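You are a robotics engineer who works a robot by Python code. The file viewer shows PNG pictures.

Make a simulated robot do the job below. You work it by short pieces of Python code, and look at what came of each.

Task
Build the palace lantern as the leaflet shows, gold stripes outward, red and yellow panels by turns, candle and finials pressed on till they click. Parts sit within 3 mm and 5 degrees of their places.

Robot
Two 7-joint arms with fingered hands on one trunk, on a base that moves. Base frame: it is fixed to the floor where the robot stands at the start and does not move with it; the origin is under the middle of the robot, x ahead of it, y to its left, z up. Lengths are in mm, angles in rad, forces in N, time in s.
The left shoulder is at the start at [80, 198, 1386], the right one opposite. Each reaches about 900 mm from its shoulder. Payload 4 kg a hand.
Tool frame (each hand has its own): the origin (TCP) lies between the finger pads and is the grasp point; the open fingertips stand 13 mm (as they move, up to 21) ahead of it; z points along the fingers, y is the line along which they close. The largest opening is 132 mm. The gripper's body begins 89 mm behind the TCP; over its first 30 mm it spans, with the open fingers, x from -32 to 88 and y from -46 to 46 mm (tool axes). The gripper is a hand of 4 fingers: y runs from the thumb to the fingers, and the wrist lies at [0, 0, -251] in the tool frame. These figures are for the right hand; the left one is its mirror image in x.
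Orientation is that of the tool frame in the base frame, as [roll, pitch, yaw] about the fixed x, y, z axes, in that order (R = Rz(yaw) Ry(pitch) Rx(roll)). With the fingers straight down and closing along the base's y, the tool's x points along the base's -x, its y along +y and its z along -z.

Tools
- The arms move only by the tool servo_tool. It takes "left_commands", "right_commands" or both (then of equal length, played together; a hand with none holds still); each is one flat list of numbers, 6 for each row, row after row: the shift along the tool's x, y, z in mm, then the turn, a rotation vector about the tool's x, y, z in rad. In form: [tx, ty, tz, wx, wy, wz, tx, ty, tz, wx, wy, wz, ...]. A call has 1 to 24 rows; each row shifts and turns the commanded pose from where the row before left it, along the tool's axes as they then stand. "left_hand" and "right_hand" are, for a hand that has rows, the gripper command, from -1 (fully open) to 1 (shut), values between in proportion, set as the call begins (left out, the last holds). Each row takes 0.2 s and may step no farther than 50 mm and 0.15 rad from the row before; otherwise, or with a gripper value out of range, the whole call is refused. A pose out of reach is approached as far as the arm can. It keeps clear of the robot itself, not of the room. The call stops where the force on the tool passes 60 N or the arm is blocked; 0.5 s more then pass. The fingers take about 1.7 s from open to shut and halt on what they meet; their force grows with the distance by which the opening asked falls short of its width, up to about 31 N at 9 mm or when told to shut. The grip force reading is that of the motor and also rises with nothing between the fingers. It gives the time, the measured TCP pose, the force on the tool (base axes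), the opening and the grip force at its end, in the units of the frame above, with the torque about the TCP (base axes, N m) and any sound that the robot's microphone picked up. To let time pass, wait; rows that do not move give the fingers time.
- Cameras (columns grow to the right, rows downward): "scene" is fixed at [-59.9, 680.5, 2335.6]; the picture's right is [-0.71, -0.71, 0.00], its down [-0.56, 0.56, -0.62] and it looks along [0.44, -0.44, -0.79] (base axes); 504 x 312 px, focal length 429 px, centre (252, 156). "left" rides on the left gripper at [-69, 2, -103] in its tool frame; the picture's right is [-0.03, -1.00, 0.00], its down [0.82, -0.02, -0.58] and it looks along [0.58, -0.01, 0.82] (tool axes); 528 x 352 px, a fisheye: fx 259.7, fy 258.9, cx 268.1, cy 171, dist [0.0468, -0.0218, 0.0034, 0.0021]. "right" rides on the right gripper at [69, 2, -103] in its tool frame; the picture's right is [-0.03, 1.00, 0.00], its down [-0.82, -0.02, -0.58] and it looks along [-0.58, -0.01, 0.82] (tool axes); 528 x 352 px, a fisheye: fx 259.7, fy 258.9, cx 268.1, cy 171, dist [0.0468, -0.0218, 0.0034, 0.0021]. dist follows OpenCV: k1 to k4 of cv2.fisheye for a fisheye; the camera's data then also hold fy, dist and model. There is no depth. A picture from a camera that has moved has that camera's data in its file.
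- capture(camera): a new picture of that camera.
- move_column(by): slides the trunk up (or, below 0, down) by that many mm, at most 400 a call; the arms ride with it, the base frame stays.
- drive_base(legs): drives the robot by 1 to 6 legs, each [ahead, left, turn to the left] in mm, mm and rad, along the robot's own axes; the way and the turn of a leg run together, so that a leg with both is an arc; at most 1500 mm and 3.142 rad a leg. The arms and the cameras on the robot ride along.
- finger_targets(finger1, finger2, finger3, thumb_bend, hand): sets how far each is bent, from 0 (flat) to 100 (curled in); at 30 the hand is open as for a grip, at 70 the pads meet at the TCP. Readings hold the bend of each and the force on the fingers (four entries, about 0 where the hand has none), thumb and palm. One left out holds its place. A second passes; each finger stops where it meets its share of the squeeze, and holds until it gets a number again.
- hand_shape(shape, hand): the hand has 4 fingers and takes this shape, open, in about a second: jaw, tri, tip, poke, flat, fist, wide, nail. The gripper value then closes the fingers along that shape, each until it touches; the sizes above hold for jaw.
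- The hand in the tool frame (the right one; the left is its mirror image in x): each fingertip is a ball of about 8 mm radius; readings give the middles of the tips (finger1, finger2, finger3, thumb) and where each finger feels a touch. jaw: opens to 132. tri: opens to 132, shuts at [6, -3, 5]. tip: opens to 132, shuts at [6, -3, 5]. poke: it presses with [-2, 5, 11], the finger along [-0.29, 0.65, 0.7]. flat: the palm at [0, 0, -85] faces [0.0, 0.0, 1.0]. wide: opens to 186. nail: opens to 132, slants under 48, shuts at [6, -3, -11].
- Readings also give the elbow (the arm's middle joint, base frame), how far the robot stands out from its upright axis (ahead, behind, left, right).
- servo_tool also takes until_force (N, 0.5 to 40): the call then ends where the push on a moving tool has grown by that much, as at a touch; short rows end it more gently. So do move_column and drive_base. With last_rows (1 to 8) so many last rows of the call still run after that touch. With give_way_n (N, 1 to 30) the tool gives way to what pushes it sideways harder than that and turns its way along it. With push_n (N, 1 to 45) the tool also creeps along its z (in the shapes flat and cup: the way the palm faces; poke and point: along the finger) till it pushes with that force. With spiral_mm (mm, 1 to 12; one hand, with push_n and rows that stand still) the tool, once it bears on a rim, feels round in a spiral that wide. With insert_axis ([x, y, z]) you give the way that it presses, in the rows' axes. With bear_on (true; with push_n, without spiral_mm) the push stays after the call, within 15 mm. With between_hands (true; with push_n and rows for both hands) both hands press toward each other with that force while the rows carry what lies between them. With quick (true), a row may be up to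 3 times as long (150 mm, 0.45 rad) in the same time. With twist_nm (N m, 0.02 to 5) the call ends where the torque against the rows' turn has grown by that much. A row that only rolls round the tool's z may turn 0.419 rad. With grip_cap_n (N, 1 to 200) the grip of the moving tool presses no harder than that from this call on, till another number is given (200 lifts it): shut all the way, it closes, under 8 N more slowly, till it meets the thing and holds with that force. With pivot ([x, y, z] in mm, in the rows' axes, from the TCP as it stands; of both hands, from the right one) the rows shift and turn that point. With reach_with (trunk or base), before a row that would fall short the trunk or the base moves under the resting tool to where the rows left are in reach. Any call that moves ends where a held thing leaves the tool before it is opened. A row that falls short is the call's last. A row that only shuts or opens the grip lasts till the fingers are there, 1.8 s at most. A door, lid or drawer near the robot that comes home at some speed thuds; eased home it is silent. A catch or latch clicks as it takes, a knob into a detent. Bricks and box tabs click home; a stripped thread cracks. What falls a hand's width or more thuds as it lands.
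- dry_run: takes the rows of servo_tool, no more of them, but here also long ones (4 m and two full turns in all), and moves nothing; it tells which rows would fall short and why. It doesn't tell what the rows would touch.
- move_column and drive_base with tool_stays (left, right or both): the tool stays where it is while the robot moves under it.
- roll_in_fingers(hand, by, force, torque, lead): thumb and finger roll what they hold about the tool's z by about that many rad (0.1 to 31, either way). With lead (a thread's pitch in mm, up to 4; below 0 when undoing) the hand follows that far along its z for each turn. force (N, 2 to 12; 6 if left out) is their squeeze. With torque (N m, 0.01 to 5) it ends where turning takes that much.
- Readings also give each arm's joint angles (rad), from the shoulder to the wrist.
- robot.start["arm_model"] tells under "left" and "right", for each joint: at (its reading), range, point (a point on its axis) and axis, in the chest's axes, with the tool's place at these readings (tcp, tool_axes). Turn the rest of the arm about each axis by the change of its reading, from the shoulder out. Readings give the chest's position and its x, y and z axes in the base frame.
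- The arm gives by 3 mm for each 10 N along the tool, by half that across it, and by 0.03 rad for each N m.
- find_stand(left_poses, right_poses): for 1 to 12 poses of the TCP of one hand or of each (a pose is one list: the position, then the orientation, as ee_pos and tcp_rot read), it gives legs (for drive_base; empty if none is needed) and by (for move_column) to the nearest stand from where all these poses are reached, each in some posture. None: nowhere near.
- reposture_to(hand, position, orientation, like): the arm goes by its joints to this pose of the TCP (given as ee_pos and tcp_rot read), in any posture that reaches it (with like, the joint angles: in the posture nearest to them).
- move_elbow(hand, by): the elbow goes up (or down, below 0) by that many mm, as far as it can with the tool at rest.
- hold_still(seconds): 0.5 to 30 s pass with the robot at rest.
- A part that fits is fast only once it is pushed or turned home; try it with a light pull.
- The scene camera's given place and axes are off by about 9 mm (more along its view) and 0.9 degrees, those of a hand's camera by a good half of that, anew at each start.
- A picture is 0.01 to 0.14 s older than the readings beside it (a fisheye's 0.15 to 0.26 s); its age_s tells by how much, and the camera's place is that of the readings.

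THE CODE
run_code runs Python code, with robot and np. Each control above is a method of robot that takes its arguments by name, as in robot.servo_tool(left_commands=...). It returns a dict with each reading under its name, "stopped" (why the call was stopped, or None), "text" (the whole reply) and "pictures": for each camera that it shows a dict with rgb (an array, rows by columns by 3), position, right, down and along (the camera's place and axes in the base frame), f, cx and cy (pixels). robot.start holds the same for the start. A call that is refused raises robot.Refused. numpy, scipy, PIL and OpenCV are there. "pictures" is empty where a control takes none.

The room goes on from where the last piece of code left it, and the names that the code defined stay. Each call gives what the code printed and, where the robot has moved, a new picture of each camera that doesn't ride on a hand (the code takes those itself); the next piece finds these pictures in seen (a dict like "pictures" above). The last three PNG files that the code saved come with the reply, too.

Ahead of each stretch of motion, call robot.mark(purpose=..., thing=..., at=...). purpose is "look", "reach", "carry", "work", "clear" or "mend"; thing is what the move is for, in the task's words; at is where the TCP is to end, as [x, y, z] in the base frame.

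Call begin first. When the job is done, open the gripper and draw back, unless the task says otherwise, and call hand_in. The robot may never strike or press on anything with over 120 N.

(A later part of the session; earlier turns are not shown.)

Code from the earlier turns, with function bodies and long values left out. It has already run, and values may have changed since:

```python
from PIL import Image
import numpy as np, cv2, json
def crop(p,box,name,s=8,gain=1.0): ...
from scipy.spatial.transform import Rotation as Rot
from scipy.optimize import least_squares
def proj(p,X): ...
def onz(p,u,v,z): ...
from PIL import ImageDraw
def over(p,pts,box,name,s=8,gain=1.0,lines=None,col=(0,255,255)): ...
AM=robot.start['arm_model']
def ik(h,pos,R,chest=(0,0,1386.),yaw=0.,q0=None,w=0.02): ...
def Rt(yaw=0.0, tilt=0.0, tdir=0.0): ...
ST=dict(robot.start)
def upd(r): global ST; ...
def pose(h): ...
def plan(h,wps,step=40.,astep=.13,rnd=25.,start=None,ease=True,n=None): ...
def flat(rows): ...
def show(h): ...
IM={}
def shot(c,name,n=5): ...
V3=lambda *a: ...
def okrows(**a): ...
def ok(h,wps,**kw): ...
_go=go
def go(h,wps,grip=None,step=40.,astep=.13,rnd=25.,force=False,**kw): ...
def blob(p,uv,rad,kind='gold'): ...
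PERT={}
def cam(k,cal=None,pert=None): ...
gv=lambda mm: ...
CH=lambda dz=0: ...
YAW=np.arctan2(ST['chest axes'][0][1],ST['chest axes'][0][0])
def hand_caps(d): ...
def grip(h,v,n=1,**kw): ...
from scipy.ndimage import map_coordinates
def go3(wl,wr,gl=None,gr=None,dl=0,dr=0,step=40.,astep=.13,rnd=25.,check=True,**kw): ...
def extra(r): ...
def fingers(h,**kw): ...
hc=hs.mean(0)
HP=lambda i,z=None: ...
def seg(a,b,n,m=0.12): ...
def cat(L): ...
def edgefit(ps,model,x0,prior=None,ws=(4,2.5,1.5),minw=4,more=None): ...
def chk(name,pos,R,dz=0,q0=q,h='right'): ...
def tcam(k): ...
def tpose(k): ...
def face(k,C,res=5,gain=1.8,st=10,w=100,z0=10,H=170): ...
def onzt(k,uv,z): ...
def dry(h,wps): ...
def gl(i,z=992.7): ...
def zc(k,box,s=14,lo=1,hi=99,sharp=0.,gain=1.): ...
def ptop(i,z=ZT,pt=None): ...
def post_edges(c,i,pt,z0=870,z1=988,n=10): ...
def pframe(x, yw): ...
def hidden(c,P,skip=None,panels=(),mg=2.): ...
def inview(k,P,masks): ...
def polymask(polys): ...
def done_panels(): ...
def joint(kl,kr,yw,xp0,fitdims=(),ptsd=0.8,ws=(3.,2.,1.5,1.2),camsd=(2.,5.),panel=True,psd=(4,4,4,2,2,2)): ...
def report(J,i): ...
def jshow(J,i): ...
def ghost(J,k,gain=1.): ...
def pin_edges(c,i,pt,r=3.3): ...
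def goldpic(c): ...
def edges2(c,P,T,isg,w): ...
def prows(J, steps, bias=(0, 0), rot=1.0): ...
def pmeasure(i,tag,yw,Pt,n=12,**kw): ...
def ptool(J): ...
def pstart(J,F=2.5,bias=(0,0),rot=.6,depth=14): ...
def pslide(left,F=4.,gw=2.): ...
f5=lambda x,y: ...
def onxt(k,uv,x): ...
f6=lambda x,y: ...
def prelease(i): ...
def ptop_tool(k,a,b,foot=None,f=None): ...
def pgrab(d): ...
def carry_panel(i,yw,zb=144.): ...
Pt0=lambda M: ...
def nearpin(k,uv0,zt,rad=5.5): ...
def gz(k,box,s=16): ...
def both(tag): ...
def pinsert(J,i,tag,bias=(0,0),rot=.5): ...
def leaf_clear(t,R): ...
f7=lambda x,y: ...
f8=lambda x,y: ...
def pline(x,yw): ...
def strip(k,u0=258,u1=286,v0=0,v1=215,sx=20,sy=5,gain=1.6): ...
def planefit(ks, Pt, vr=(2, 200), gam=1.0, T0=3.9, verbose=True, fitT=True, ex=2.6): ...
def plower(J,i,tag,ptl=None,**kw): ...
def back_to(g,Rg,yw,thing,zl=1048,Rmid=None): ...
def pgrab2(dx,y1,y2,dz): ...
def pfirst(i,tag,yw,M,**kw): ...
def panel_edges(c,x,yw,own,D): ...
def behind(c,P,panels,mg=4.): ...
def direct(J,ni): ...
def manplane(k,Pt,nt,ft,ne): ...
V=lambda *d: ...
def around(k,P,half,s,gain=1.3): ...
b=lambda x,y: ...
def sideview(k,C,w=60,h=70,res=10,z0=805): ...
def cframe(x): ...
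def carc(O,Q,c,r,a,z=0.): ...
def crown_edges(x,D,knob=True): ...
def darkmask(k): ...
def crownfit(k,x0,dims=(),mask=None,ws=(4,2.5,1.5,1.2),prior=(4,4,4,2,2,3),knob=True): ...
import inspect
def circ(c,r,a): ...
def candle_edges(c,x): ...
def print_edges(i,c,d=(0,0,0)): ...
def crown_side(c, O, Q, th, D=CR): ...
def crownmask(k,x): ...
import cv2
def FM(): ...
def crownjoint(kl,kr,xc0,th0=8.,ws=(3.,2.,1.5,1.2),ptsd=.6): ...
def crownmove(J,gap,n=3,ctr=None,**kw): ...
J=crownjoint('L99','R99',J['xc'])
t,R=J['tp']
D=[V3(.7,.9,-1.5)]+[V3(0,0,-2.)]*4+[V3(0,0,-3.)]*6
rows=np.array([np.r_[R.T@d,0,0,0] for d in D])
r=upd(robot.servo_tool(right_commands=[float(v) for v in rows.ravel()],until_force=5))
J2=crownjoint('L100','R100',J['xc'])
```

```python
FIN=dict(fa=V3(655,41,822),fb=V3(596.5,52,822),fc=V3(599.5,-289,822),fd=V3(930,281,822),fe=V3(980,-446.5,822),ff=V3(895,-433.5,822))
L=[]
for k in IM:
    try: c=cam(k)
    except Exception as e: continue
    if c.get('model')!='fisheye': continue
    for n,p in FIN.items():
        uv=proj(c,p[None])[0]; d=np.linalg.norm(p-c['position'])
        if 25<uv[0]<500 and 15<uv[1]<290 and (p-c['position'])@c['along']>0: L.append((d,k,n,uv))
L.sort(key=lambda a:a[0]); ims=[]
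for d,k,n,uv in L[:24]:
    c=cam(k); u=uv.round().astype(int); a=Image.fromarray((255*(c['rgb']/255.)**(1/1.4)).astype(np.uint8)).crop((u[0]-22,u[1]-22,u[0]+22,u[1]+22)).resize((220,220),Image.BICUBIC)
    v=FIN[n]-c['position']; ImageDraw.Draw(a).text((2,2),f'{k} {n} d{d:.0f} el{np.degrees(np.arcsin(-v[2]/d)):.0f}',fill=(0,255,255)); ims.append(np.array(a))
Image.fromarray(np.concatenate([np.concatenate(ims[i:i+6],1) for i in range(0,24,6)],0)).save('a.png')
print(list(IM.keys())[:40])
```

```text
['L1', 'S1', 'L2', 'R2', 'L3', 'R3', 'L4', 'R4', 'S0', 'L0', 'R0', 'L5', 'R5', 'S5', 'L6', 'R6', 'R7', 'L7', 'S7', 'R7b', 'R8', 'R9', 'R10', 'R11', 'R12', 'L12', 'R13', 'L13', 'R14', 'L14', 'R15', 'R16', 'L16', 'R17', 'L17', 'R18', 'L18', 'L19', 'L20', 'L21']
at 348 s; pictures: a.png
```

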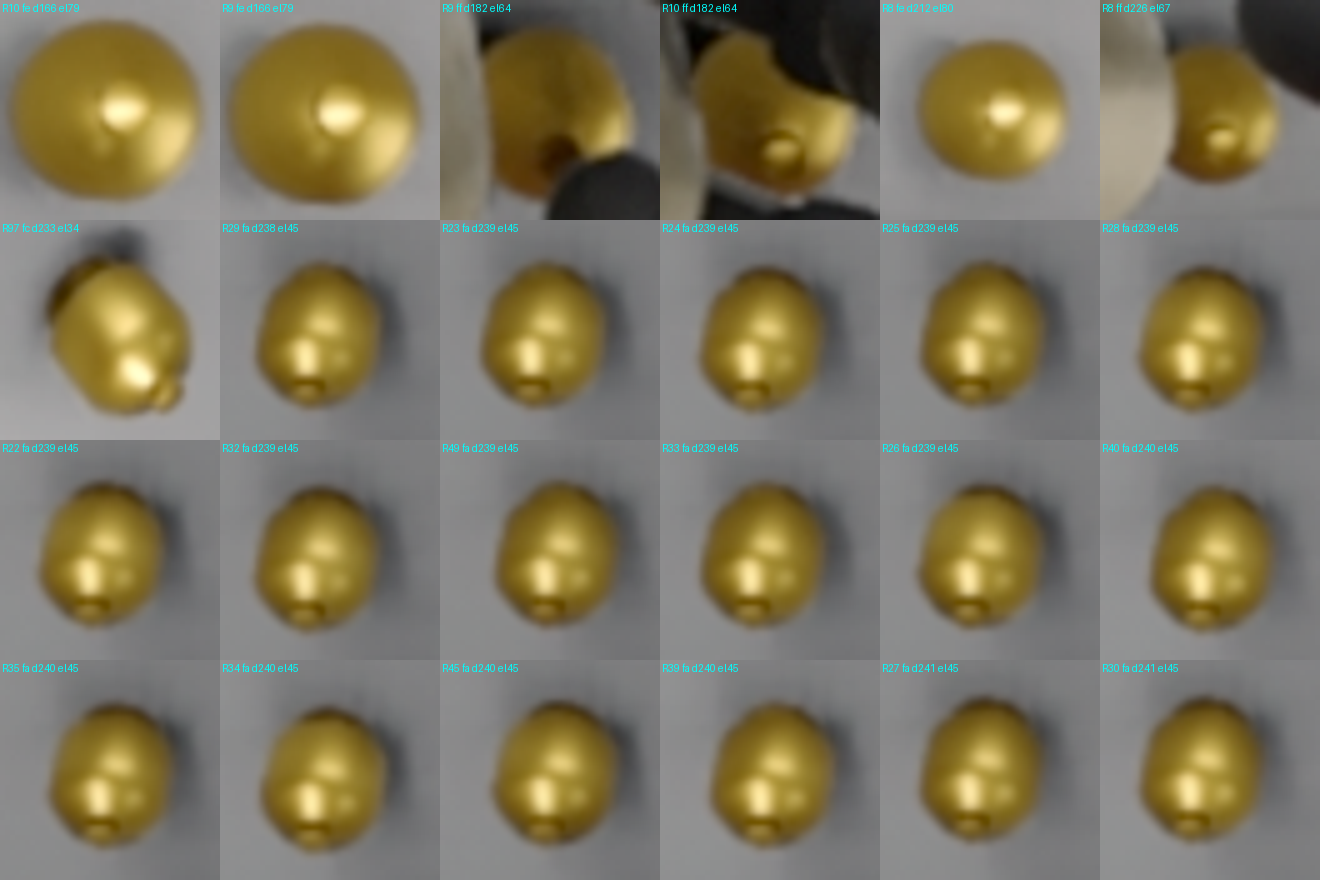

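```python
L2=[(np.degrees(np.arcsin(-(FIN[n]-cam(k)['position'])[2]/d)),d,k,n,uv) for d,k,n,uv in L]
L2=[a for a in L2 if a[0]<38 and a[1]<420]; L2.sort(key=lambda a:a[1]+a[0]*4); ims=[]; seenk=set()
def upright(k,p,half=22,s=5,gain=1.4):
    c=cam(k); v=p-c['position']; v/=np.linalg.norm(v); e=np.cross(v,[0,0,1.]); e/=np.linalg.norm(e); u=np.cross(e,v)
    g=(np.arange(2*half*s)+.5)/s-half; X=p+g[None,:,None]*e-g[:,None,None]*u; uv=proj(c,X.reshape(-1,3))
    a=np.stack([map_coordinates(c['rgb'][...,i].astype(float),[uv[:,1],uv[:,0]],order=3,mode='nearest') for i in range(3)],1).reshape(len(g),len(g),3)
    return Image.fromarray((255*(np.clip(a,0,255)/255.)**(1/gain)).astype(np.uint8))
for el,d,k,n,uv in L2:
    key=(n,round(el/3),round(d/20))
    if key in seenk: continue
    seenk.add(key); a=upright(k,FIN[n]); ImageDraw.Draw(a).text((2,2),f'{k} {n} d{d:.0f} el{el:.0f}',fill=(0,255,255)); ims.append(np.array(a))
ims=ims[:18]; print(len(ims))
while len(ims)%6: ims.append(ims[0]*0)
Image.fromarray(np.concatenate([np.concatenate(ims[i:i+6],1) for i in range(0,len(ims),6)],0)).save('a.png')
upright('R97',FIN['fc'],22,18).save('b.png')
```

```text
4
at 348 s; pictures: a.png, b.png
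```

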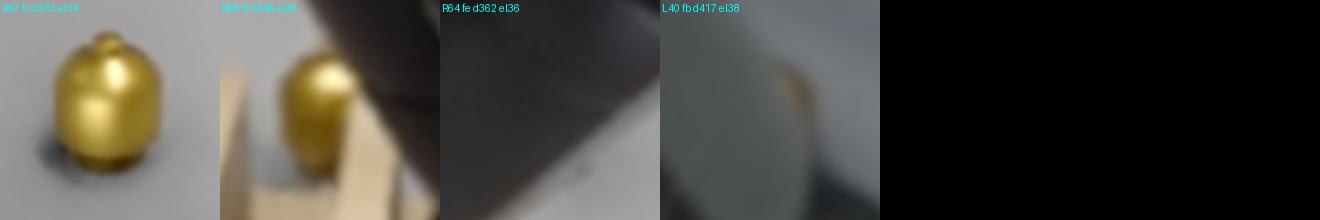

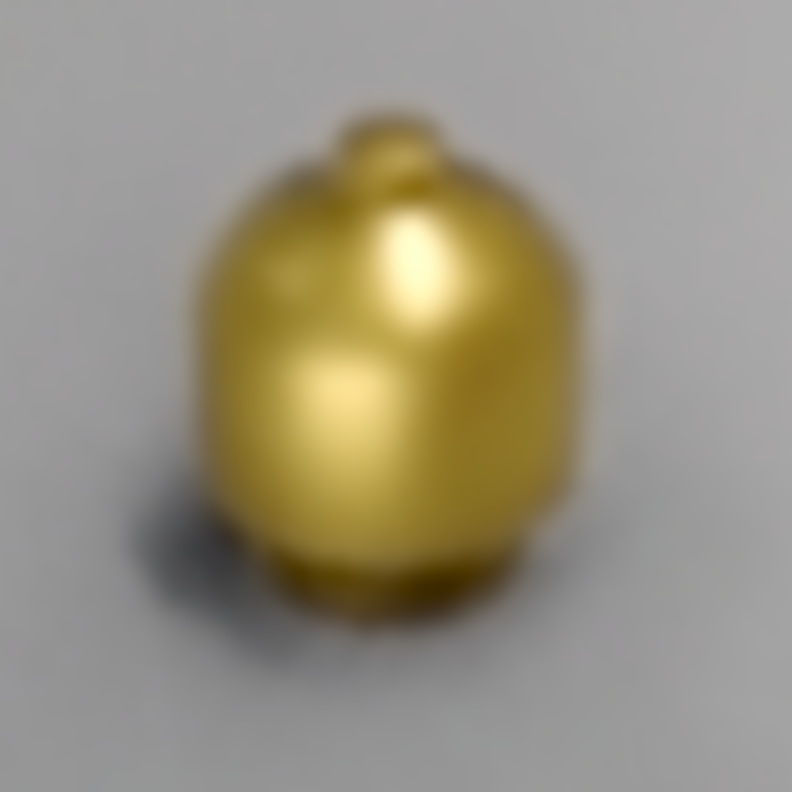

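```python
S=set()
for k,p in IM.items():
    st=p.get('st')
    if not st: continue
    for h in('left','right'):
        if h+'_fingertips' in st:
            for b,t in zip(st[h+'_bend'],st[h+'_fingertips']): S.add((int(b),round(abs(t[0])),round(abs(t[1])),round(t[2])))
print(sorted(S))
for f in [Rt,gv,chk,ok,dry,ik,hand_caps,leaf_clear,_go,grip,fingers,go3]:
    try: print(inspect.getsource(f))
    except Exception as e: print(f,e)
print(CH,YAW,ST['chest position'],ST['trunk travel left (down, up)'])
```

```text
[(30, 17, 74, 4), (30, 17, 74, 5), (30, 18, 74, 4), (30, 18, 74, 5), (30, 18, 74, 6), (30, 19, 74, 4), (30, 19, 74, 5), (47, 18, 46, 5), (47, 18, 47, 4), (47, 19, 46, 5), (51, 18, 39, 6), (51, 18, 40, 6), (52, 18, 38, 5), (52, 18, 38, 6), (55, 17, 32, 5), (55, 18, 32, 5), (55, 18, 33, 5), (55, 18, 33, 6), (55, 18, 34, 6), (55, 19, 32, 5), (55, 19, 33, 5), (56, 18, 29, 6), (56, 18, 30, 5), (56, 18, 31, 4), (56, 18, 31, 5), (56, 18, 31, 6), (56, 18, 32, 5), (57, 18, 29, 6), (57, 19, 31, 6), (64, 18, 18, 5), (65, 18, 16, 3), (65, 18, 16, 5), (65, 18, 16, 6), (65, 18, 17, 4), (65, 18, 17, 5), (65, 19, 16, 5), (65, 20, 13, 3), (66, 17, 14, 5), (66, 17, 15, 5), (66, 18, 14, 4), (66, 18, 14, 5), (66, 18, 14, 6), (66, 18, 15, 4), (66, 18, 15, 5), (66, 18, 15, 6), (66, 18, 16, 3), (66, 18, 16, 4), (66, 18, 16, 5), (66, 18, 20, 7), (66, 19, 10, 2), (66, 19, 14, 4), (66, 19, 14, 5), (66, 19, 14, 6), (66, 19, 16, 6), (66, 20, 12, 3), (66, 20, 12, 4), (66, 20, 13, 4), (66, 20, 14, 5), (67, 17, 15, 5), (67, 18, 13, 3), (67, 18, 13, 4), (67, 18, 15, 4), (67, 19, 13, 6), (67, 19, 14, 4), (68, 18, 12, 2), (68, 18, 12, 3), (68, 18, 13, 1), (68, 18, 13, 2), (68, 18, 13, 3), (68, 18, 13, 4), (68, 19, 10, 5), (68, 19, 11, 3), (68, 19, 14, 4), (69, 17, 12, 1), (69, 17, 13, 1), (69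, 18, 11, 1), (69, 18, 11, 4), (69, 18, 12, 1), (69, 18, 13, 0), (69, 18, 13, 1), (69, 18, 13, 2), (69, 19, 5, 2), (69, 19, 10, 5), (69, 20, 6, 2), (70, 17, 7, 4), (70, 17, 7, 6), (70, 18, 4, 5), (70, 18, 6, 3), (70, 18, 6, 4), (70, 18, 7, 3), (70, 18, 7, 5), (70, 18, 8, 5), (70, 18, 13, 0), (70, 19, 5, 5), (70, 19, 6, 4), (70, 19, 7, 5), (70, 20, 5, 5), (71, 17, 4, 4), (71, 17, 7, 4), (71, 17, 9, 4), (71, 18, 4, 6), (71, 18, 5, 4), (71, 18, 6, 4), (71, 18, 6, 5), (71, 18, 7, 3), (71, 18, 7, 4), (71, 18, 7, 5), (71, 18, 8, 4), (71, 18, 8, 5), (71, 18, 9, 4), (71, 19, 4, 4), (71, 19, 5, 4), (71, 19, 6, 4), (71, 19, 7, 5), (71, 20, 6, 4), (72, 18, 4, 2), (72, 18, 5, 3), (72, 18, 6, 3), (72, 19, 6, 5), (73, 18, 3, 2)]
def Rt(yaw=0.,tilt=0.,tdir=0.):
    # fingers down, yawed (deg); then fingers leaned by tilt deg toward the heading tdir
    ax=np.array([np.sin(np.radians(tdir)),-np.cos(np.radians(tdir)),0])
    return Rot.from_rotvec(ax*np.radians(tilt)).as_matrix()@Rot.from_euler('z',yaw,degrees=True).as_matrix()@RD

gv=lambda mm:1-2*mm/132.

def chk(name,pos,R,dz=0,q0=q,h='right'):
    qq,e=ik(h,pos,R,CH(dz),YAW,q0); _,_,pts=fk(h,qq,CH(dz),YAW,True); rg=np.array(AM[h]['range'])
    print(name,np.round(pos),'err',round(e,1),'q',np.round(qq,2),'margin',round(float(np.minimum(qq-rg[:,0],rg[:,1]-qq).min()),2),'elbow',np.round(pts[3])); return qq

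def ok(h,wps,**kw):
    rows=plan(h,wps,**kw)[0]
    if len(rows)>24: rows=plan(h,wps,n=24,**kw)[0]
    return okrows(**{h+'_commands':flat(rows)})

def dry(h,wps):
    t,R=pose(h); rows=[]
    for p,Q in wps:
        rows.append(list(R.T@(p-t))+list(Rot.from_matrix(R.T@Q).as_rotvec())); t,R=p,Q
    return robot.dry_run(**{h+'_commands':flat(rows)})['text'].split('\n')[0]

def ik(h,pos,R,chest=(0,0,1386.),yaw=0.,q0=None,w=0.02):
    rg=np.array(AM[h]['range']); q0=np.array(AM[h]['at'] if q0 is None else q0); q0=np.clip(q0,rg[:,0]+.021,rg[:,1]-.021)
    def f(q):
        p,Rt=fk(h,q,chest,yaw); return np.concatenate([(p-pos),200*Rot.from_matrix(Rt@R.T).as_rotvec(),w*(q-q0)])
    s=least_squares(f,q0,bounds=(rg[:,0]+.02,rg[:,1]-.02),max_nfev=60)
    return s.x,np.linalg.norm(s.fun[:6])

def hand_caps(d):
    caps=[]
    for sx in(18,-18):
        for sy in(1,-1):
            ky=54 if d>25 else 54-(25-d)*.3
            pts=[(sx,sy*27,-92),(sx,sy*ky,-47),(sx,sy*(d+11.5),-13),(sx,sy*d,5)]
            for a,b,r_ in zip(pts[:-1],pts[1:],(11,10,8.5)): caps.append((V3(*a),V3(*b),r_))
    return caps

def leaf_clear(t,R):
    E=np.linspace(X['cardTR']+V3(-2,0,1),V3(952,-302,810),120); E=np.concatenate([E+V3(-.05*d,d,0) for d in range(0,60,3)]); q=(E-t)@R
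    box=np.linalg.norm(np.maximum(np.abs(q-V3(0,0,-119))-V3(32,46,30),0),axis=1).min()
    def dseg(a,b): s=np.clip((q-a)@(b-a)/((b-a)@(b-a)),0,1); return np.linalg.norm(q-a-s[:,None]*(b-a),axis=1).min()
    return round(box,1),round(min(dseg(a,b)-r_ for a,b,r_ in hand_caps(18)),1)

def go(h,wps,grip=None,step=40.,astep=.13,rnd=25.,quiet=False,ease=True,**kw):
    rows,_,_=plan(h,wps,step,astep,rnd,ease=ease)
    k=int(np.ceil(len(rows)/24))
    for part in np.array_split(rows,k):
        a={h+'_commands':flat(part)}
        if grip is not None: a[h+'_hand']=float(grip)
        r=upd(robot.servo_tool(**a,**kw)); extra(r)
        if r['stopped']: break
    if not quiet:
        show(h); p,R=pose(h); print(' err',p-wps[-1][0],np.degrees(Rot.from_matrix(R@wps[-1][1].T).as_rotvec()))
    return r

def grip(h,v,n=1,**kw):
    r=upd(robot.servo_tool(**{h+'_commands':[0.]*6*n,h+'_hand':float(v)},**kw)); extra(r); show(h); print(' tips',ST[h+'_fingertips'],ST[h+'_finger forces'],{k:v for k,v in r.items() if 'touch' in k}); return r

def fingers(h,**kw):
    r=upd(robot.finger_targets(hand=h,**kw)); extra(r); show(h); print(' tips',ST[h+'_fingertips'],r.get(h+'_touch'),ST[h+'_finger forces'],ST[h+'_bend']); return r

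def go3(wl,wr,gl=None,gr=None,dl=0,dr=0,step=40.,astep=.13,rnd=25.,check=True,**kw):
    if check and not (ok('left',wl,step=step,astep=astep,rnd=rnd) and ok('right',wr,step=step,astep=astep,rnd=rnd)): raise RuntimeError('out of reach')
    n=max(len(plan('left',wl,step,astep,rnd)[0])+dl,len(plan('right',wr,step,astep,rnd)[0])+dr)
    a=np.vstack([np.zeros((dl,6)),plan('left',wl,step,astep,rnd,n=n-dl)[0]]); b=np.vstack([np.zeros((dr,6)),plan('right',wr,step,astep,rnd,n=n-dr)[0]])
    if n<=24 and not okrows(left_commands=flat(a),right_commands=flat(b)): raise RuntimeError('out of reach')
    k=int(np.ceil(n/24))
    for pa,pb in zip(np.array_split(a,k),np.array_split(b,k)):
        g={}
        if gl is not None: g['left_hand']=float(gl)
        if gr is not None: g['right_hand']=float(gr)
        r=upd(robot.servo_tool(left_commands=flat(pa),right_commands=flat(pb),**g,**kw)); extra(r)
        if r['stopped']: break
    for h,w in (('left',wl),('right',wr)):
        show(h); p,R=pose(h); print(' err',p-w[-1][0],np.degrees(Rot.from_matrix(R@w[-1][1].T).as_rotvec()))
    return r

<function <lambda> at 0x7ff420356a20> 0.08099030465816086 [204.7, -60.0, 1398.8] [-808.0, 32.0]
at 348 s; pictures: none, as the robot has not moved
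```

```python
t,R=pose('right')
rows=[[0.]*6]+[list(R.T@V3(0,0,d))+[0,0,0] for d in(6,12,12,6)]
print(okrows(right_commands=flat(np.array(rows))))
robot.mark(purpose='clear',thing='crown',at=[600,213,1062])
r=upd(robot.servo_tool(right_commands=flat(np.array(rows)),right_hand=gv(50))); extra(r); show('right'); print(ST['right_fingertips'],ST['right_finger forces'])
robot.mark(purpose='reach',thing='finial',at=[655,41,826])
r=upd(robot.hand_shape(shape='tri',hand='right')); extra(r); show('right'); print(ST['right_fingertips'],ST['right_bend'],ST['right_shape'])
shot('right','R101'); shot('left','L101')
crop(cam('L101'),(160,140,350,290),'a.png',6,1.8); crop(cam('R101'),(0,0,528,352),'b.png',2,1.4)
```

```text
True
right pos [ 599.7  214.  1061.6] rot [-3.102, -0.005, -2.071] F [-0.3, 0.4, 0.3] T [0.02, -0.02, 0.0] open 51.6 grip 0.1 q [-0.935, 0.501, 0.853, 0.541, 2.162, 2.435, 0.567] chest z 1398.9 t 350.2
[[18.1, 32.9, 4.8], [-17.7, 32.7, 5.1], [-18.4, -33.1, 4.8], [17.9, -33.7, 5.0]] [0.0, 0.0, 0.0, 0.1, 0.0, 0.0]
right pos [ 599.6  214.2 1061.7] rot [-3.1, -0.005, -2.07] F [-0.2, 0.6, -0.9] T [0.01, 0.02, 0.0] open 126.6 grip 0.1 q [-0.935, 0.503, 0.853, 0.541, 2.162, 2.435, 0.567] chest z 1398.9 t 351.1
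[[18.5, 73.4, 6.2], [-17.9, 72.7, 6.7], [-18.2, -73.6, 5.7], [17.8, -73.6, 6.2]] [31.0, 31.0, 31.0, 32.0] tri
at 351 s; pictures: scene, a.png, b.png
```

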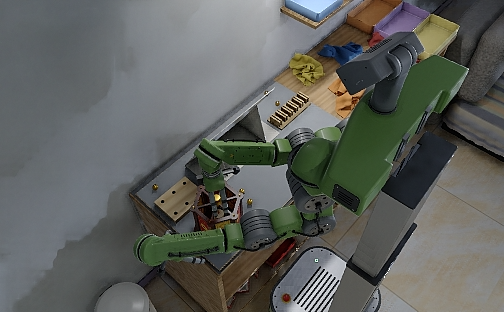

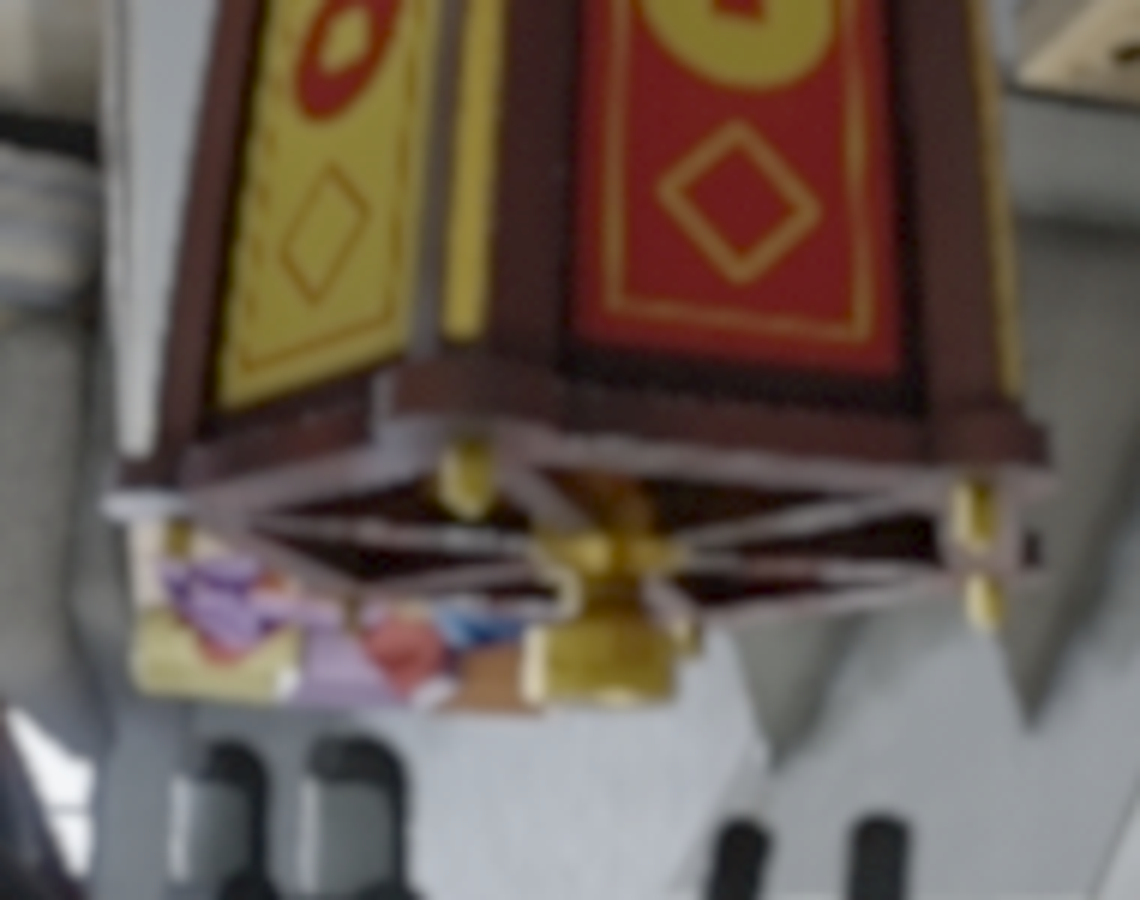

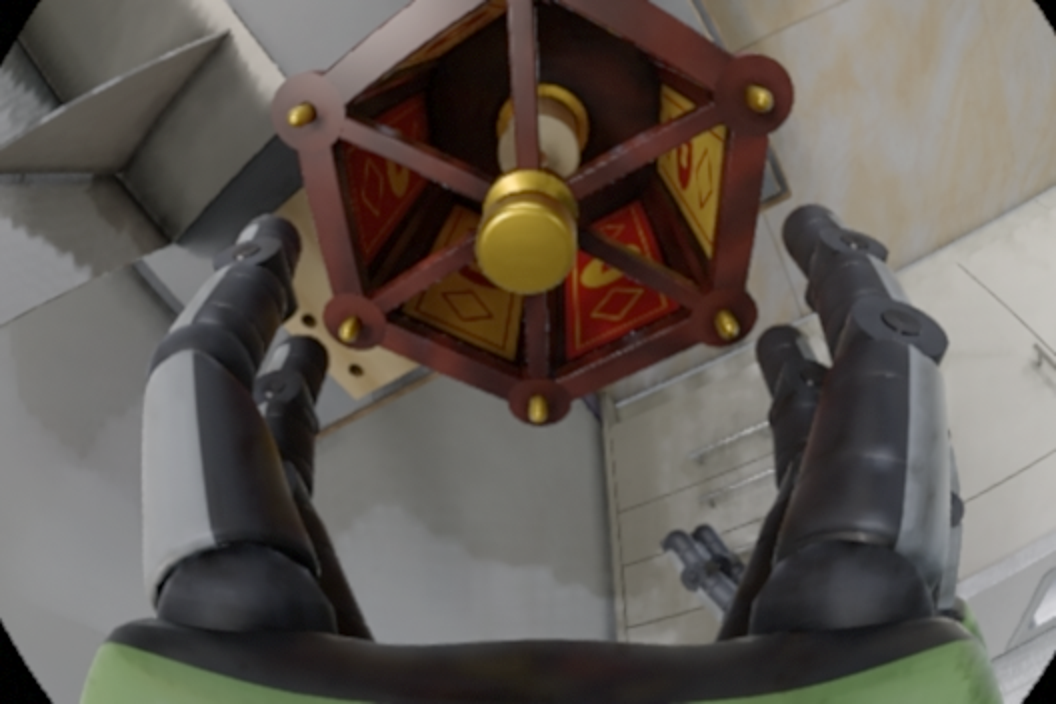

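```python
print(AM['right']['range']); print(CH(0))
OB=dict(prack=(V3(770,-557,800),V3(872,-323,852)),rack=(V3(738,158,800),V3(872,334,837)),counter=(V3(470,-900,700),V3(1050,375,810)),wall=(V3(1000,-900,700),V3(1100,600,1500)))
LEFTF=set(FIN); PLACED=[]
def hpts(h,d,dopen=None):
    P=[];Rr=[]
    caps=hand_caps(d)+([] if dopen is None else hand_caps(dopen)[6:12])
    for a,b,r_ in caps: P.append(np.linspace(a,b,8)); Rr+= [r_]*8
    B=np.array([(x,y,z) for x in(-32,0,32,60,88) for y in(-46,-23,0,23,46) for z in(-89,-104,-119,-140)]+[(x,y,z) for x in(-45,0,45) for y in(-45,0,45) for z in(-170,-210,-251,-290)],float)
    P=np.concatenate(P+[B]); Rr=np.r_[Rr,np.zeros(len(B))]
    if h=='left': P=P*V3(-1,1,1)
    return P,Rr
def hclear(h,t,R,d=30,skip=(),dopen=None,held=None):
    P,Rr=hpts(h,d,dopen)
    if held is not None: P=np.r_[P,[held]]; Rr=np.r_[Rr,15.]
    W=t+P@R.T; o={}
    for n,(a,b) in OB.items():
        if n=='wall': o[n]=(1025-(W[:,1]+100)*.05-W[:,0]-Rr).min(); continue
        o[n]=(np.linalg.norm(np.maximum(np.maximum(a-W,W-b),0),axis=1)-Rr).min()
    def cyl(c,r,z0,z1): return (np.hypot(np.maximum(np.linalg.norm(W[:,:2]-c[:2],axis=1)-r,0),np.maximum(np.maximum(z0-W[:,2],W[:,2]-z1),0))-Rr).min()
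    for n in LEFTF:
        if n not in skip: o[n]=cyl(FIN[n],11,810,836)
    o['lantern']=cyl(hc,100,810,1002); o['knob']=cyl(hc,14,1000,1032)
    for i in range(6):
        if i not in skip: o['p%d'%i]=cyl(HP(i),11,1000,1029) if i in PLACED else cyl(HP(i),3.5,1000,1014)
    o['leaf']=min(leaf_clear(t,R)) if h=='right' else 999
    return o
def worst(o,n=3): return [(k,round(float(v))) for k,v in sorted(o.items(),key=lambda a:a[1])[:n]]
def pathclear(h,wps,start=None,n=3,**kw):
    _,Pp,Rr=plan(h,wps,step=10,start=start); o={}
    for p,R in zip(Pp,Rr):
        for k,v in hclear(h,p,R,**kw).items(): o[k]=min(o.get(k,1e9),v)
    return worst(o,n)
GP=V3(18,0,5)
qr=np.array(ST['right_joint angles'])
for yw in(20,45,60):
  for tl in(0,20):
    R=Rt(yw,tl,yw); t=FIN['fc']+V3(0,0,1)-R@GP; chk(f'fc {yw} {tl}',t,R,q0=qr)
for i in range(6):
  for tl in(20,30):
    R=Rt(60,tl,60); t=HP(i,1045)-R@GP; chk(f'h{i} {tl}',t,R,q0=qr)
```

```text
[[-1.8675, 1.8675], [-1.15192, 2.16421], [-0.45379, 1.65806], [0.03491, 2.56563], [-2.86234, 2.86234], [-2.86234, 2.86234], [-3.00197, 3.00197]]
[ 204.4  -60.  1398.9]
fc 20 0 [ 616. -283.  828.] err 0.0 q [ 0.18 -0.49  0.84  1.24  2.5   1.96  0.48] margin 0.36 elbow [ 312. -252. 1106.]
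fc 20 20 [ 614. -284.  834.] err 0.0 q [ 0.34 -0.43  0.26  1.84  2.84  1.66  0.45] margin 0.02 elbow [ 236. -233. 1075.]
fc 45 0 [ 612. -276.  828.] err 0.0 q [ 0.16 -0.51  0.85  1.25  2.51  1.95  0.07] margin 0.36 elbow [ 307. -251. 1107.]
fc 45 20 [ 610. -278.  834.] err 0.6 q [ 0.42 -0.12 -0.21  2.05  2.84  1.9  -0.14] margin 0.02 elbow [ 260. -237. 1062.]
fc 60 0 [ 608. -273.  828.] err 0.0 q [ 0.16 -0.55  0.91  1.22  2.52  1.93 -0.18] margin 0.35 elbow [ 304. -251. 1112.]
fc 60 20 [ 607. -276.  834.] err 0.0 q [ 0.44 -0.38  0.39  1.65  2.84  1.97 -0.46] margin 0.02 elbow [ 277. -242. 1076.]
h0 20 [ 656.  151. 1056.] err 0.0 q [-0.72  0.05  0.96  1.08  2.47  2.17  0.6 ] margin 0.4 elbow [ 417. -128. 1173.]
h0 30 [ 655.  149. 1058.] err 0.0 q [-0.7  -0.07  0.88  1.32  2.62  1.99  0.69] margin 0.24 elbow [ 395. -155. 1143.]
h1 20 [ 571.  147. 1056.] err 0.0 q [-0.87 -0.2   1.09  1.25  2.37  2.25  0.68] margin 0.5 elbow [ 368. -152. 1157.]
h1 30 [ 570.  145. 1058.] err 0.0 q [-0.86 -0.29  0.97  1.51  2.51  2.05  0.8 ] margin 0.35 elbow [ 348. -182. 1130.]
h2 20 [ 526.  219. 1056.] err 0.0 q [-1.05 -0.01  0.96  1.17  2.33  2.22  0.86] margin 0.54 elbow [ 365. -109. 1163.]
h2 30 [ 525.  217. 1058.] err 0.0 q [-1.06 -0.12  0.87  1.42  2.42  2.02  0.98] margin 0.44 elbow [ 349. -140. 1134.]
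h3 20 [ 565.  294. 1056.] err 0.0 q [-1.04  0.36  0.76  0.87  2.45  2.01  0.98] margin 0.41 elbow [ 396.  -46. 1202.]
h3 30 [ 564.  292. 1058.] err 0.0 q [-1.05  0.18  0.8   1.06  2.52  1.84  1.07] margin 0.34 elbow [ 379.  -78. 1171.]
h4 20 [ 650.  298. 1056.] err 0.0 q [-0.91  0.58  0.65  0.64  2.58  1.84  0.94] margin 0.28 elbow [ 442.  -30. 1237.]
h4 30 [ 649.  296. 1058.] err 0.0 q [-0.91  0.37  0.73  0.85  2.65  1.71  0.99] margin 0.21 elbow [ 423.  -61. 1198.]
h5 20 [ 696.  226. 1056.] err 0.0 q [-0.77  0.42  0.76  0.76  2.58  1.95  0.75] margin 0.29 elbow [ 456.  -72. 1216.]
h5 30 [ 694.  224. 1058.] err 0.0 q [-0.75  0.23  0.83  0.94  2.7   1.78  0.82] margin 0.17 elbow [ 434. -101. 1184.]
at 351 s; pictures: none, as the robot has not moved
```

```python
CR2=dict(rb=13.95,bo=80.3,bi=66.8,sw=4.,rp=3.3,ph=9.,kr=13.5,kh=29.7)
def crown_top(c,O,Q,D=CR2,pins=range(6),po=None):
    # edges of the crown's top face and its pins for the camera c; Q has z down
    v=Q.T@(c['position']-O); L=[]; N=[]
    def add(P,T,n,tag):
        w=v-P; s=(w*n).sum(1)/np.linalg.norm(w,axis=1); px=8*s*260/np.linalg.norm(w,axis=1)
        L.append((O+P@Q.T,T@Q.T)); N.extend([(tag,float(p)) for p in px])
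    for k in range(6):
        a=np.radians(60*k); u=V3(np.cos(a),np.sin(a),0); e=V3(-u[1],u[0],0)
        b=a+np.radians(np.arange(-75,76,12.5)); n=np.c_[np.cos(b),np.sin(b),0*b]; add(85*u+D['rb']*n,np.c_[-n[:,1],n[:,0],0*b],n,'boss')
        for s in(1,-1): add(*seg(26*u+s*D['sw']*e,64*u+s*D['sw']*e,5,0),s*e,'spoke')
        n=V3(np.cos(a+np.pi/6),np.sin(a+np.pi/6),0); ee=V3(-n[1],n[0],0)
        add(*seg(n*D['bo']-ee*27,n*D['bo']+ee*27,7,0),n,'bar'); add(*seg(n*D['bi']-ee*26,n*D['bi']+ee*26,6,0),-n,'bar')
    for k in pins:
        a=np.radians(60*k); A=85*V3(np.cos(a),np.sin(a),0)+(0 if po is None else V3(*po[k],0)); B=A-V3(0,0,D['ph']); w=B-v; w/=np.linalg.norm(w); e=np.cross(w,[0,0,-1.]); e/=np.linalg.norm(e); u=np.cross(e,w)
        b=np.radians([0,30,60,90,120,150,180]); P=np.r_[B+D['rp']*(np.cos(b)[:,None]*e+np.sin(b)[:,None]*u),[B*.6+A*.4+s*D['rp']*e for s in(1,-1)]]; T=np.r_[-np.sin(b)[:,None]*e+np.cos(b)[:,None]*u,[u,u]]
        L.append((O+P@Q.T,T@Q.T)); N.extend([('pin',0.)]*len(P))
    return cat(L),N
def handmask(k,dil=5):
    st=IM[k]['st']; h=IM[k]['cam']; c=tcam(k); m=np.zeros((352,528),np.uint8); m[305:]=1
    for tp in st[h+'_fingertips']:
        sx,sy,d=np.sign(tp[0])*18,np.sign(tp[1]),abs(tp[1]); ky=54 if d>25 else 54-(25-d)*.3; ky+=max(0,d-40)*.35
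        pts=np.array([(sx,sy*27,-92),(sx,sy*ky,-47),(sx,sy*(d+11.5-max(0,d-40)*.25),-13),tp],float)
        for a,b,r_ in zip(pts[:-1],pts[1:],(15,13,10)):
            P=np.linspace(a,b,10)
            for p,uv in zip(P,proj(c,P)): cv2.circle(m,tuple(int(v) for v in uv.round()),int(r_*270/np.linalg.norm(p-c['position']))+dil,1,-1)
    return m
def knobmask(c,O,Q,m):
    b=np.radians(np.arange(0,360,20)); P=np.array([(16*np.cos(t),16*np.sin(t),z) for t in b for z in(0,-31)])
    cv2.fillConvexPoly(m,cv2.convexHull(proj(c,O+P@Q.T).round().astype(np.int32)),1); return m
def crownreg(k,x0,dims=(),pins=range(6),extra_mask=None,ws=(4,2.5,1.5,1.2),prior=(5,5,5,1.5,1.5,2),name='a.png',box=(100,0,440,250),Q0=np.eye(3),s=4):
    c=tcam(k); fr=lambda x:(np.array(x[:3]),Rot.from_rotvec(np.radians(x[3:6])).as_matrix()@Q0)
    O,Q=fr(x0); (P,T),N=crown_top(c,O,Q,CR2,pins); m=knobmask(c,O,Q,handmask(k))
    if extra_mask is not None: m|=extra_mask
    uv=proj(c,P); u=np.clip(uv.round().astype(int),0,[527,351]); px=np.array([n[1] for n in N]); isg=np.array([n[0]=='pin' for n in N])
    vis=(uv[:,1]>4)&(uv[:,1]<305)&(uv[:,0]>30)&(uv[:,0]<500)&(m[u[:,1],u[:,0]]==0)&((px<.8)|(px>5))
    wt=np.where(px>5,.5,1.)[vis]; isg=isg[vis]
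    model=lambda x:tuple(a[vis] for a in crown_top(c,*fr(x),dict(CR2,**dict(zip(dims,x[6:]))),pins)[0])
    x=np.r_[x0[:6],[CR2[d] for d in dims]]; x00=x.copy(); pr=np.r_[prior,[1.5]*len(dims)]
    for w in ws:
        e=edges2(c,*model(x),isg,w); sc=max(1.,w/1.3)
        def f(x):
            r=((proj(c,model(x)[0])-e[0])*e[1]).sum(1)*(e[2]>3)*np.minimum(1,e[2]/12)/.3*wt; f.m=np.median(np.abs(r))*.3
            return np.r_[np.sign(r)*np.sqrt(np.log1p((r/(1.5*sc))**2))*1.5*sc*.7,(x-x00)/pr]
        so=least_squares(f,x,max_nfev=12); x=so.x
    f(x); sd=np.sqrt(np.diag(np.linalg.inv(so.jac.T@so.jac)))
    print(k,'crown',x[:6],'sd',sd[:6],'n',vis.sum(),'med',round(f.m,2),dict(zip(dims,x[6:].round(2))))
    if name: over(c,model(x)[0],box,name,s,1.4)
    return fr(x),dict(zip(dims,x[6:]))
x0=np.array(J2['xc']); x0[2]+=35.5; x0[1]-=1.4
(O,Q),dd=crownreg('R101',x0,('rb','bo','bi','sw','rp','ph'))
t,R=pose('right'); print(t+R@O,R@Q)
```

```text
R101 crown [ 2.23 -3.54 61.22 -2.22 -0.52 -0.9 ] sd [0.08 0.06 0.27 0.09 0.1  0.04] n 196 med 0.18 {'rb': np.float64(13.69), 'bo': np.float64(79.86), 'bi': np.float64(65.83), 'sw': np.float64(3.99), 'rp': np.float64(2.31), 'ph': np.float64(7.65)}
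[ 603.73  209.06 1000.69] [[-0.46 -0.89  0.  ]
 [-0.89  0.46  0.  ]
 [-0.   -0.   -1.  ]]
at 351 s; pictures: a.png
```

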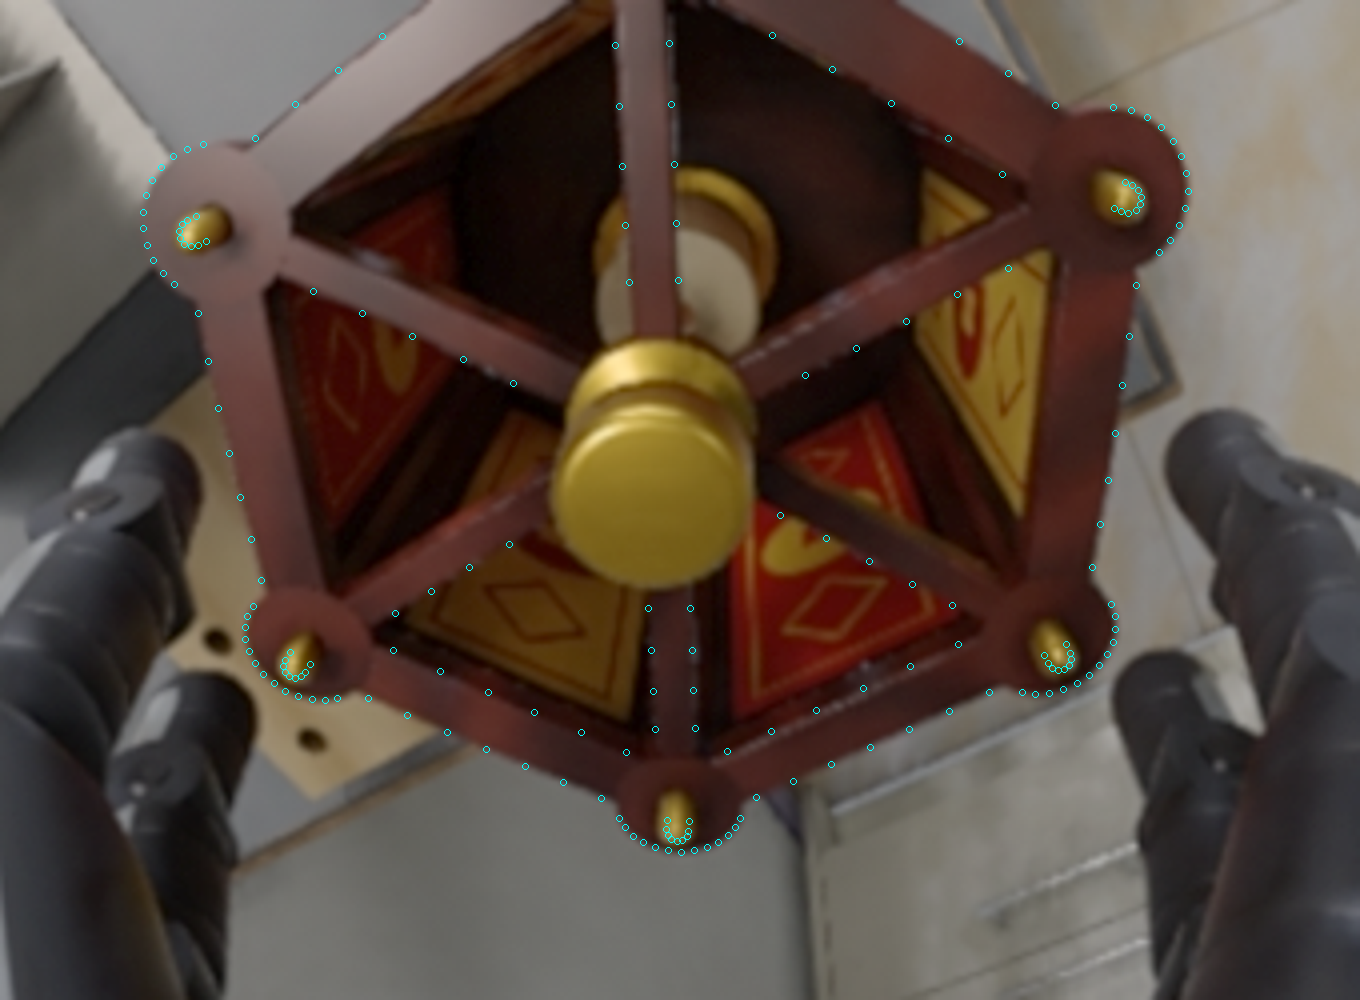

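```python
CR2.update(rb=13.7,bo=79.9,bi=65.9,sw=4.,rp=2.5,ph=8.)
CRO=V3(603.3,209.1,1000.7)
Rg=Rt(50,8,50); tg=FIN['fc']+V3(0,0,1)-Rg@GP
wps=[(V3(606,70,1062),Rt(58,3,58)),(V3(610,-230,930),Rt(52,7,52)),(tg+V3(0,0,48),Rg)]
print(ok('right',wps,rnd=70),dry('right',wps),pathclear('right',wps,d=74,skip=()))
robot.mark(purpose='reach',thing='finial',at=[float(v) for v in tg.round()])
go('right',wps,grip=gv(44),rnd=70)
print(ST['right_fingertips'],ST['right_bend'])
shot('right','R102'); crop(cam('R102'),(0,0,528,352),'a.png',2,1.3)
```

```text
True every row is in reach [('p2', 32), ('p1', 34), ('p3', 35)]
right pos [ 611.  -277.3  875.8] rot [-3.136, 0.14, -2.268] F [-0.1, 0.2, 0.3] T [0.02, -0.03, 0.01] open 43.2 grip 0.0 q [0.253, -0.651, 0.967, 1.415, 2.583, 2.032, -0.14] chest z 1396.6 t 355.6
 err [ 0.49 -1.42 -2.66] [-0.19 -0.26  0.01]
[[18.6, 30.3, 4.9], [-18.1, 28.2, 4.8], [-18.6, -29.9, 6.2], [18.0, -29.6, 6.2]] [57.0, 57.0, 57.0, 57.0]
at 356 s; pictures: scene, a.png
```

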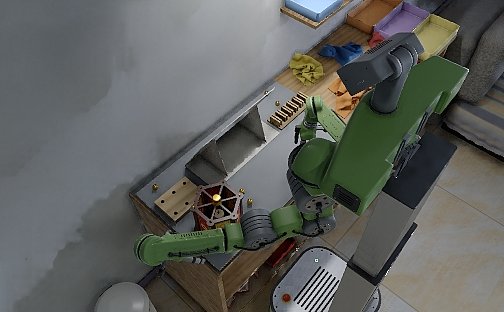

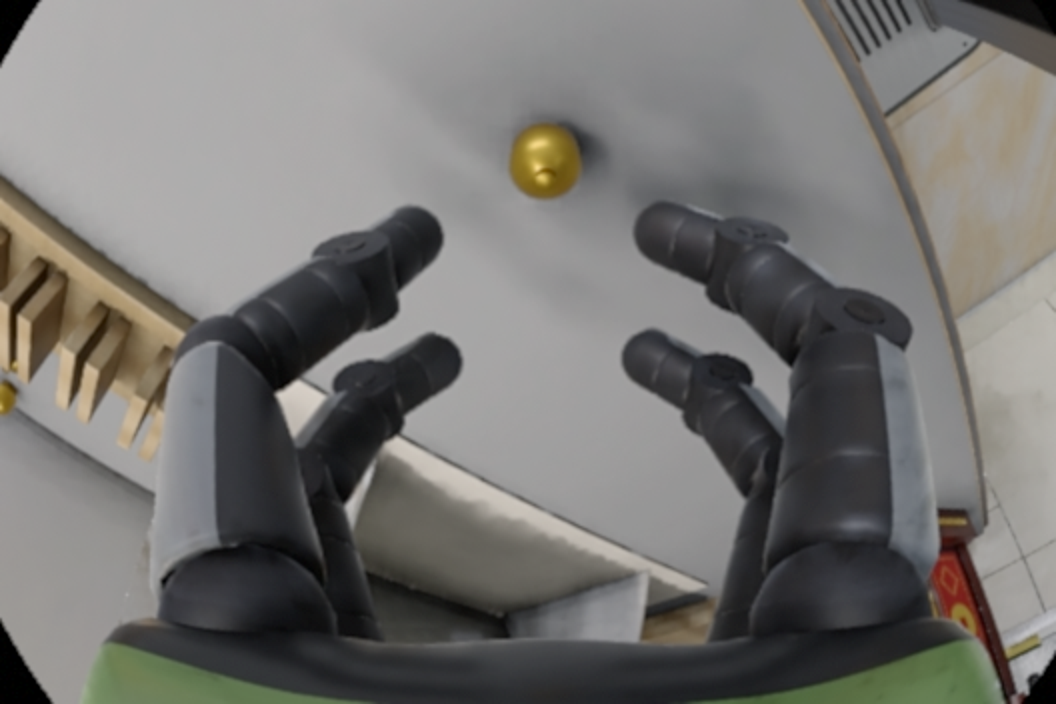

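```python
FD=dict(R=11.,z1=5.,z2=17.,hd=7.,zk=25.5,rk=3.,rf=8.,ch=1.)
def fin_prof(D):
    a=np.radians(np.arange(0,91,7.5))
    return np.r_[[(D['rf'],0),(D['R']-D['ch'],D['z1']-D['ch']),(D['R'],D['z1'])],np.c_[D['R']*np.cos(a),D['z2']+D['hd']*np.sin(a)]]
def fin_edges(c,B,ax,D=FD,step=10.,knob=True):
    # outline of a finial with foot centre B and axis ax
    v=B+12*ax-c['position']; v/=np.linalg.norm(v); e=np.cross(v,ax); e/=np.linalg.norm(e); u=np.cross(e,v); pr=fin_prof(D); P=[];T=[]
    def sup(n):
        nz=n@ax; nh=n-nz*ax; m=np.linalg.norm(nh); j=(pr[:,0]*m+pr[:,1]*nz).argmax(); return B+pr[j,0]*nh/m+pr[j,1]*ax
    for a in np.radians(np.arange(5,360,step)):
        n=np.cos(a)*e+np.sin(a)*u; P.append(sup(n)); T.append(np.cross(v,n))
    for s in(1,-1):
        for f_ in(.25,.5,.75): P.append(B+s*D['R']*e+(D['z1']+f_*(D['z2']-D['z1']))*ax); T.append(ax)
    if knob:
        for a in np.radians([30,60,90,120,150]):
            n=np.cos(a)*e+np.sin(a)*u; P.append(B+D['zk']*ax+D['rk']*n); T.append(np.cross(v,n))
    return np.array(P),np.array(T)
def goldp(c):
    a=c['rgb'].astype(float); g=(a[...,0]+a[...,1])/2-a[...,2]; q=dict(c); q['rgb']=np.repeat(g[...,None],3,2); return q
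c=cam('R102'); print(onz(c,(273,80),822) if False else '')
ims=[]
for k,n in(('R102','fc'),('R97','fc'),('R29','fa'),('R10','fe')):
    c=cam(k); B=FIN[n]-V3(0,0,12); uv=proj(c,FIN[n][None])[0].round().astype(int)
    ims.append(np.array(over(c,fin_edges(c,B,V3(0,0,1))[0],(uv[0]-26,uv[1]-26,uv[0]+26,uv[1]+26),None,7,1.3)))
Image.fromarray(np.concatenate(ims,1)).save('a.png')
```

```text
at 356 s; pictures: a.png
```

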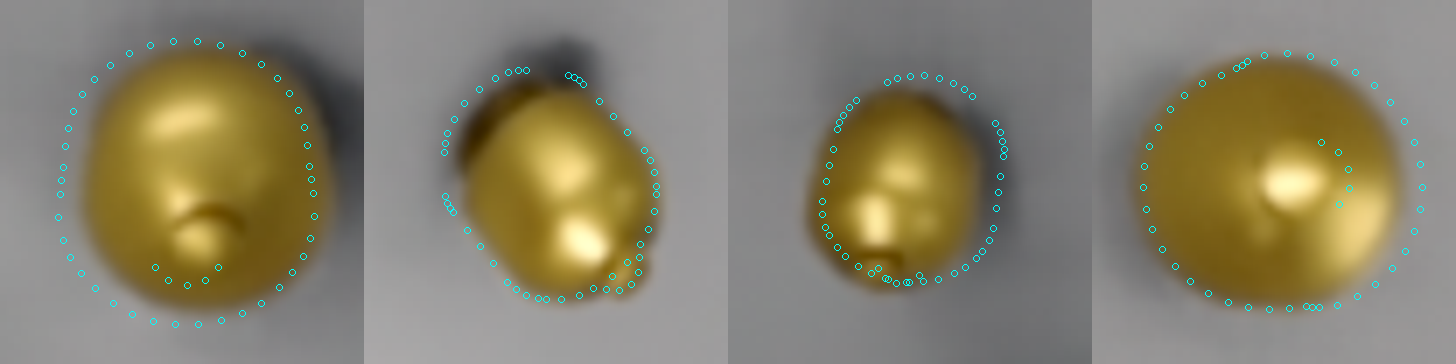

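```python
def gmix(c,wl=.5):
    a=c['rgb'].astype(float); g=(a[...,0]+a[...,1])/2-a[...,2]; q=dict(c); q['rgb']=np.stack([g,a.mean(2)*wl,0*g],2); return q
KS=(('R102','fc'),('R97','fc'),('R29','fa'),('R10','fe'),('R8','fe'),('R40','fa'))
cs=[gmix(cam(k)) for k,n in KS]; dn=['R','z1','z2','hd','rf','ch']
B0=[]
for (k,n) in KS:
    c=cam(k); uv=blob(c,proj(c,FIN[n][None])[0],28); B0.append(onz(c,*uv,821)-V3(0,0,11))
B0=np.array(B0); print(B0)
Z=V3(0,0,1)
model=lambda x,i:fin_edges(cs[i],x[3*i:3*i+3],Z,dict(FD,**dict(zip(dn,x[18:]))),knob=False)
x,sd,med=edgefit(cs,model,np.r_[B0.ravel(),[FD[d] for d in dn]],np.r_[[3,3,1.5]*6,[1.5]*6],ws=(3,2,1.5,1.2))
print(x[:18].reshape(6,3),dict(zip(dn,x[18:].round(2))),sd[18:],med)
FD.update(zip(dn,x[18:])); ims=[]
for i,(k,n) in enumerate(KS[:4]):
    c=cam(k); uv=proj(c,FIN[n][None])[0].round().astype(int)
    ims.append(np.array(over(c,fin_edges(c,x[3*i:3*i+3],Z)[0],(uv[0]-26,uv[1]-26,uv[0]+26,uv[1]+26),None,7,1.3)))
Image.fromarray(np.concatenate(ims,1)).save('a.png')
```

```text
[[ 598.12 -287.8   810.  ]
 [ 599.19 -285.75  810.  ]
 [ 657.79   43.15  810.  ]
 [ 980.2  -445.69  810.  ]
 [ 980.29 -446.51  810.  ]
 [ 655.12   43.41  810.  ]]
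[[ 597.58 -288.56  811.3 ]
 [ 599.28 -284.71  809.96]
 [ 658.51   44.76  808.77]
 [ 980.09 -444.98  811.56]
 [ 980.29 -446.04  810.44]
 [ 655.77   44.84  809.08]] {'R': np.float64(10.63), 'z1': np.float64(8.87), 'z2': np.float64(14.81), 'hd': np.float64(8.35), 'rf': np.float64(8.01), 'ch': np.float64(1.0)} [0.06 0.66 0.52 0.69 0.21 1.5 ] 0.13946877456101286
at 356 s; pictures: a.png
```

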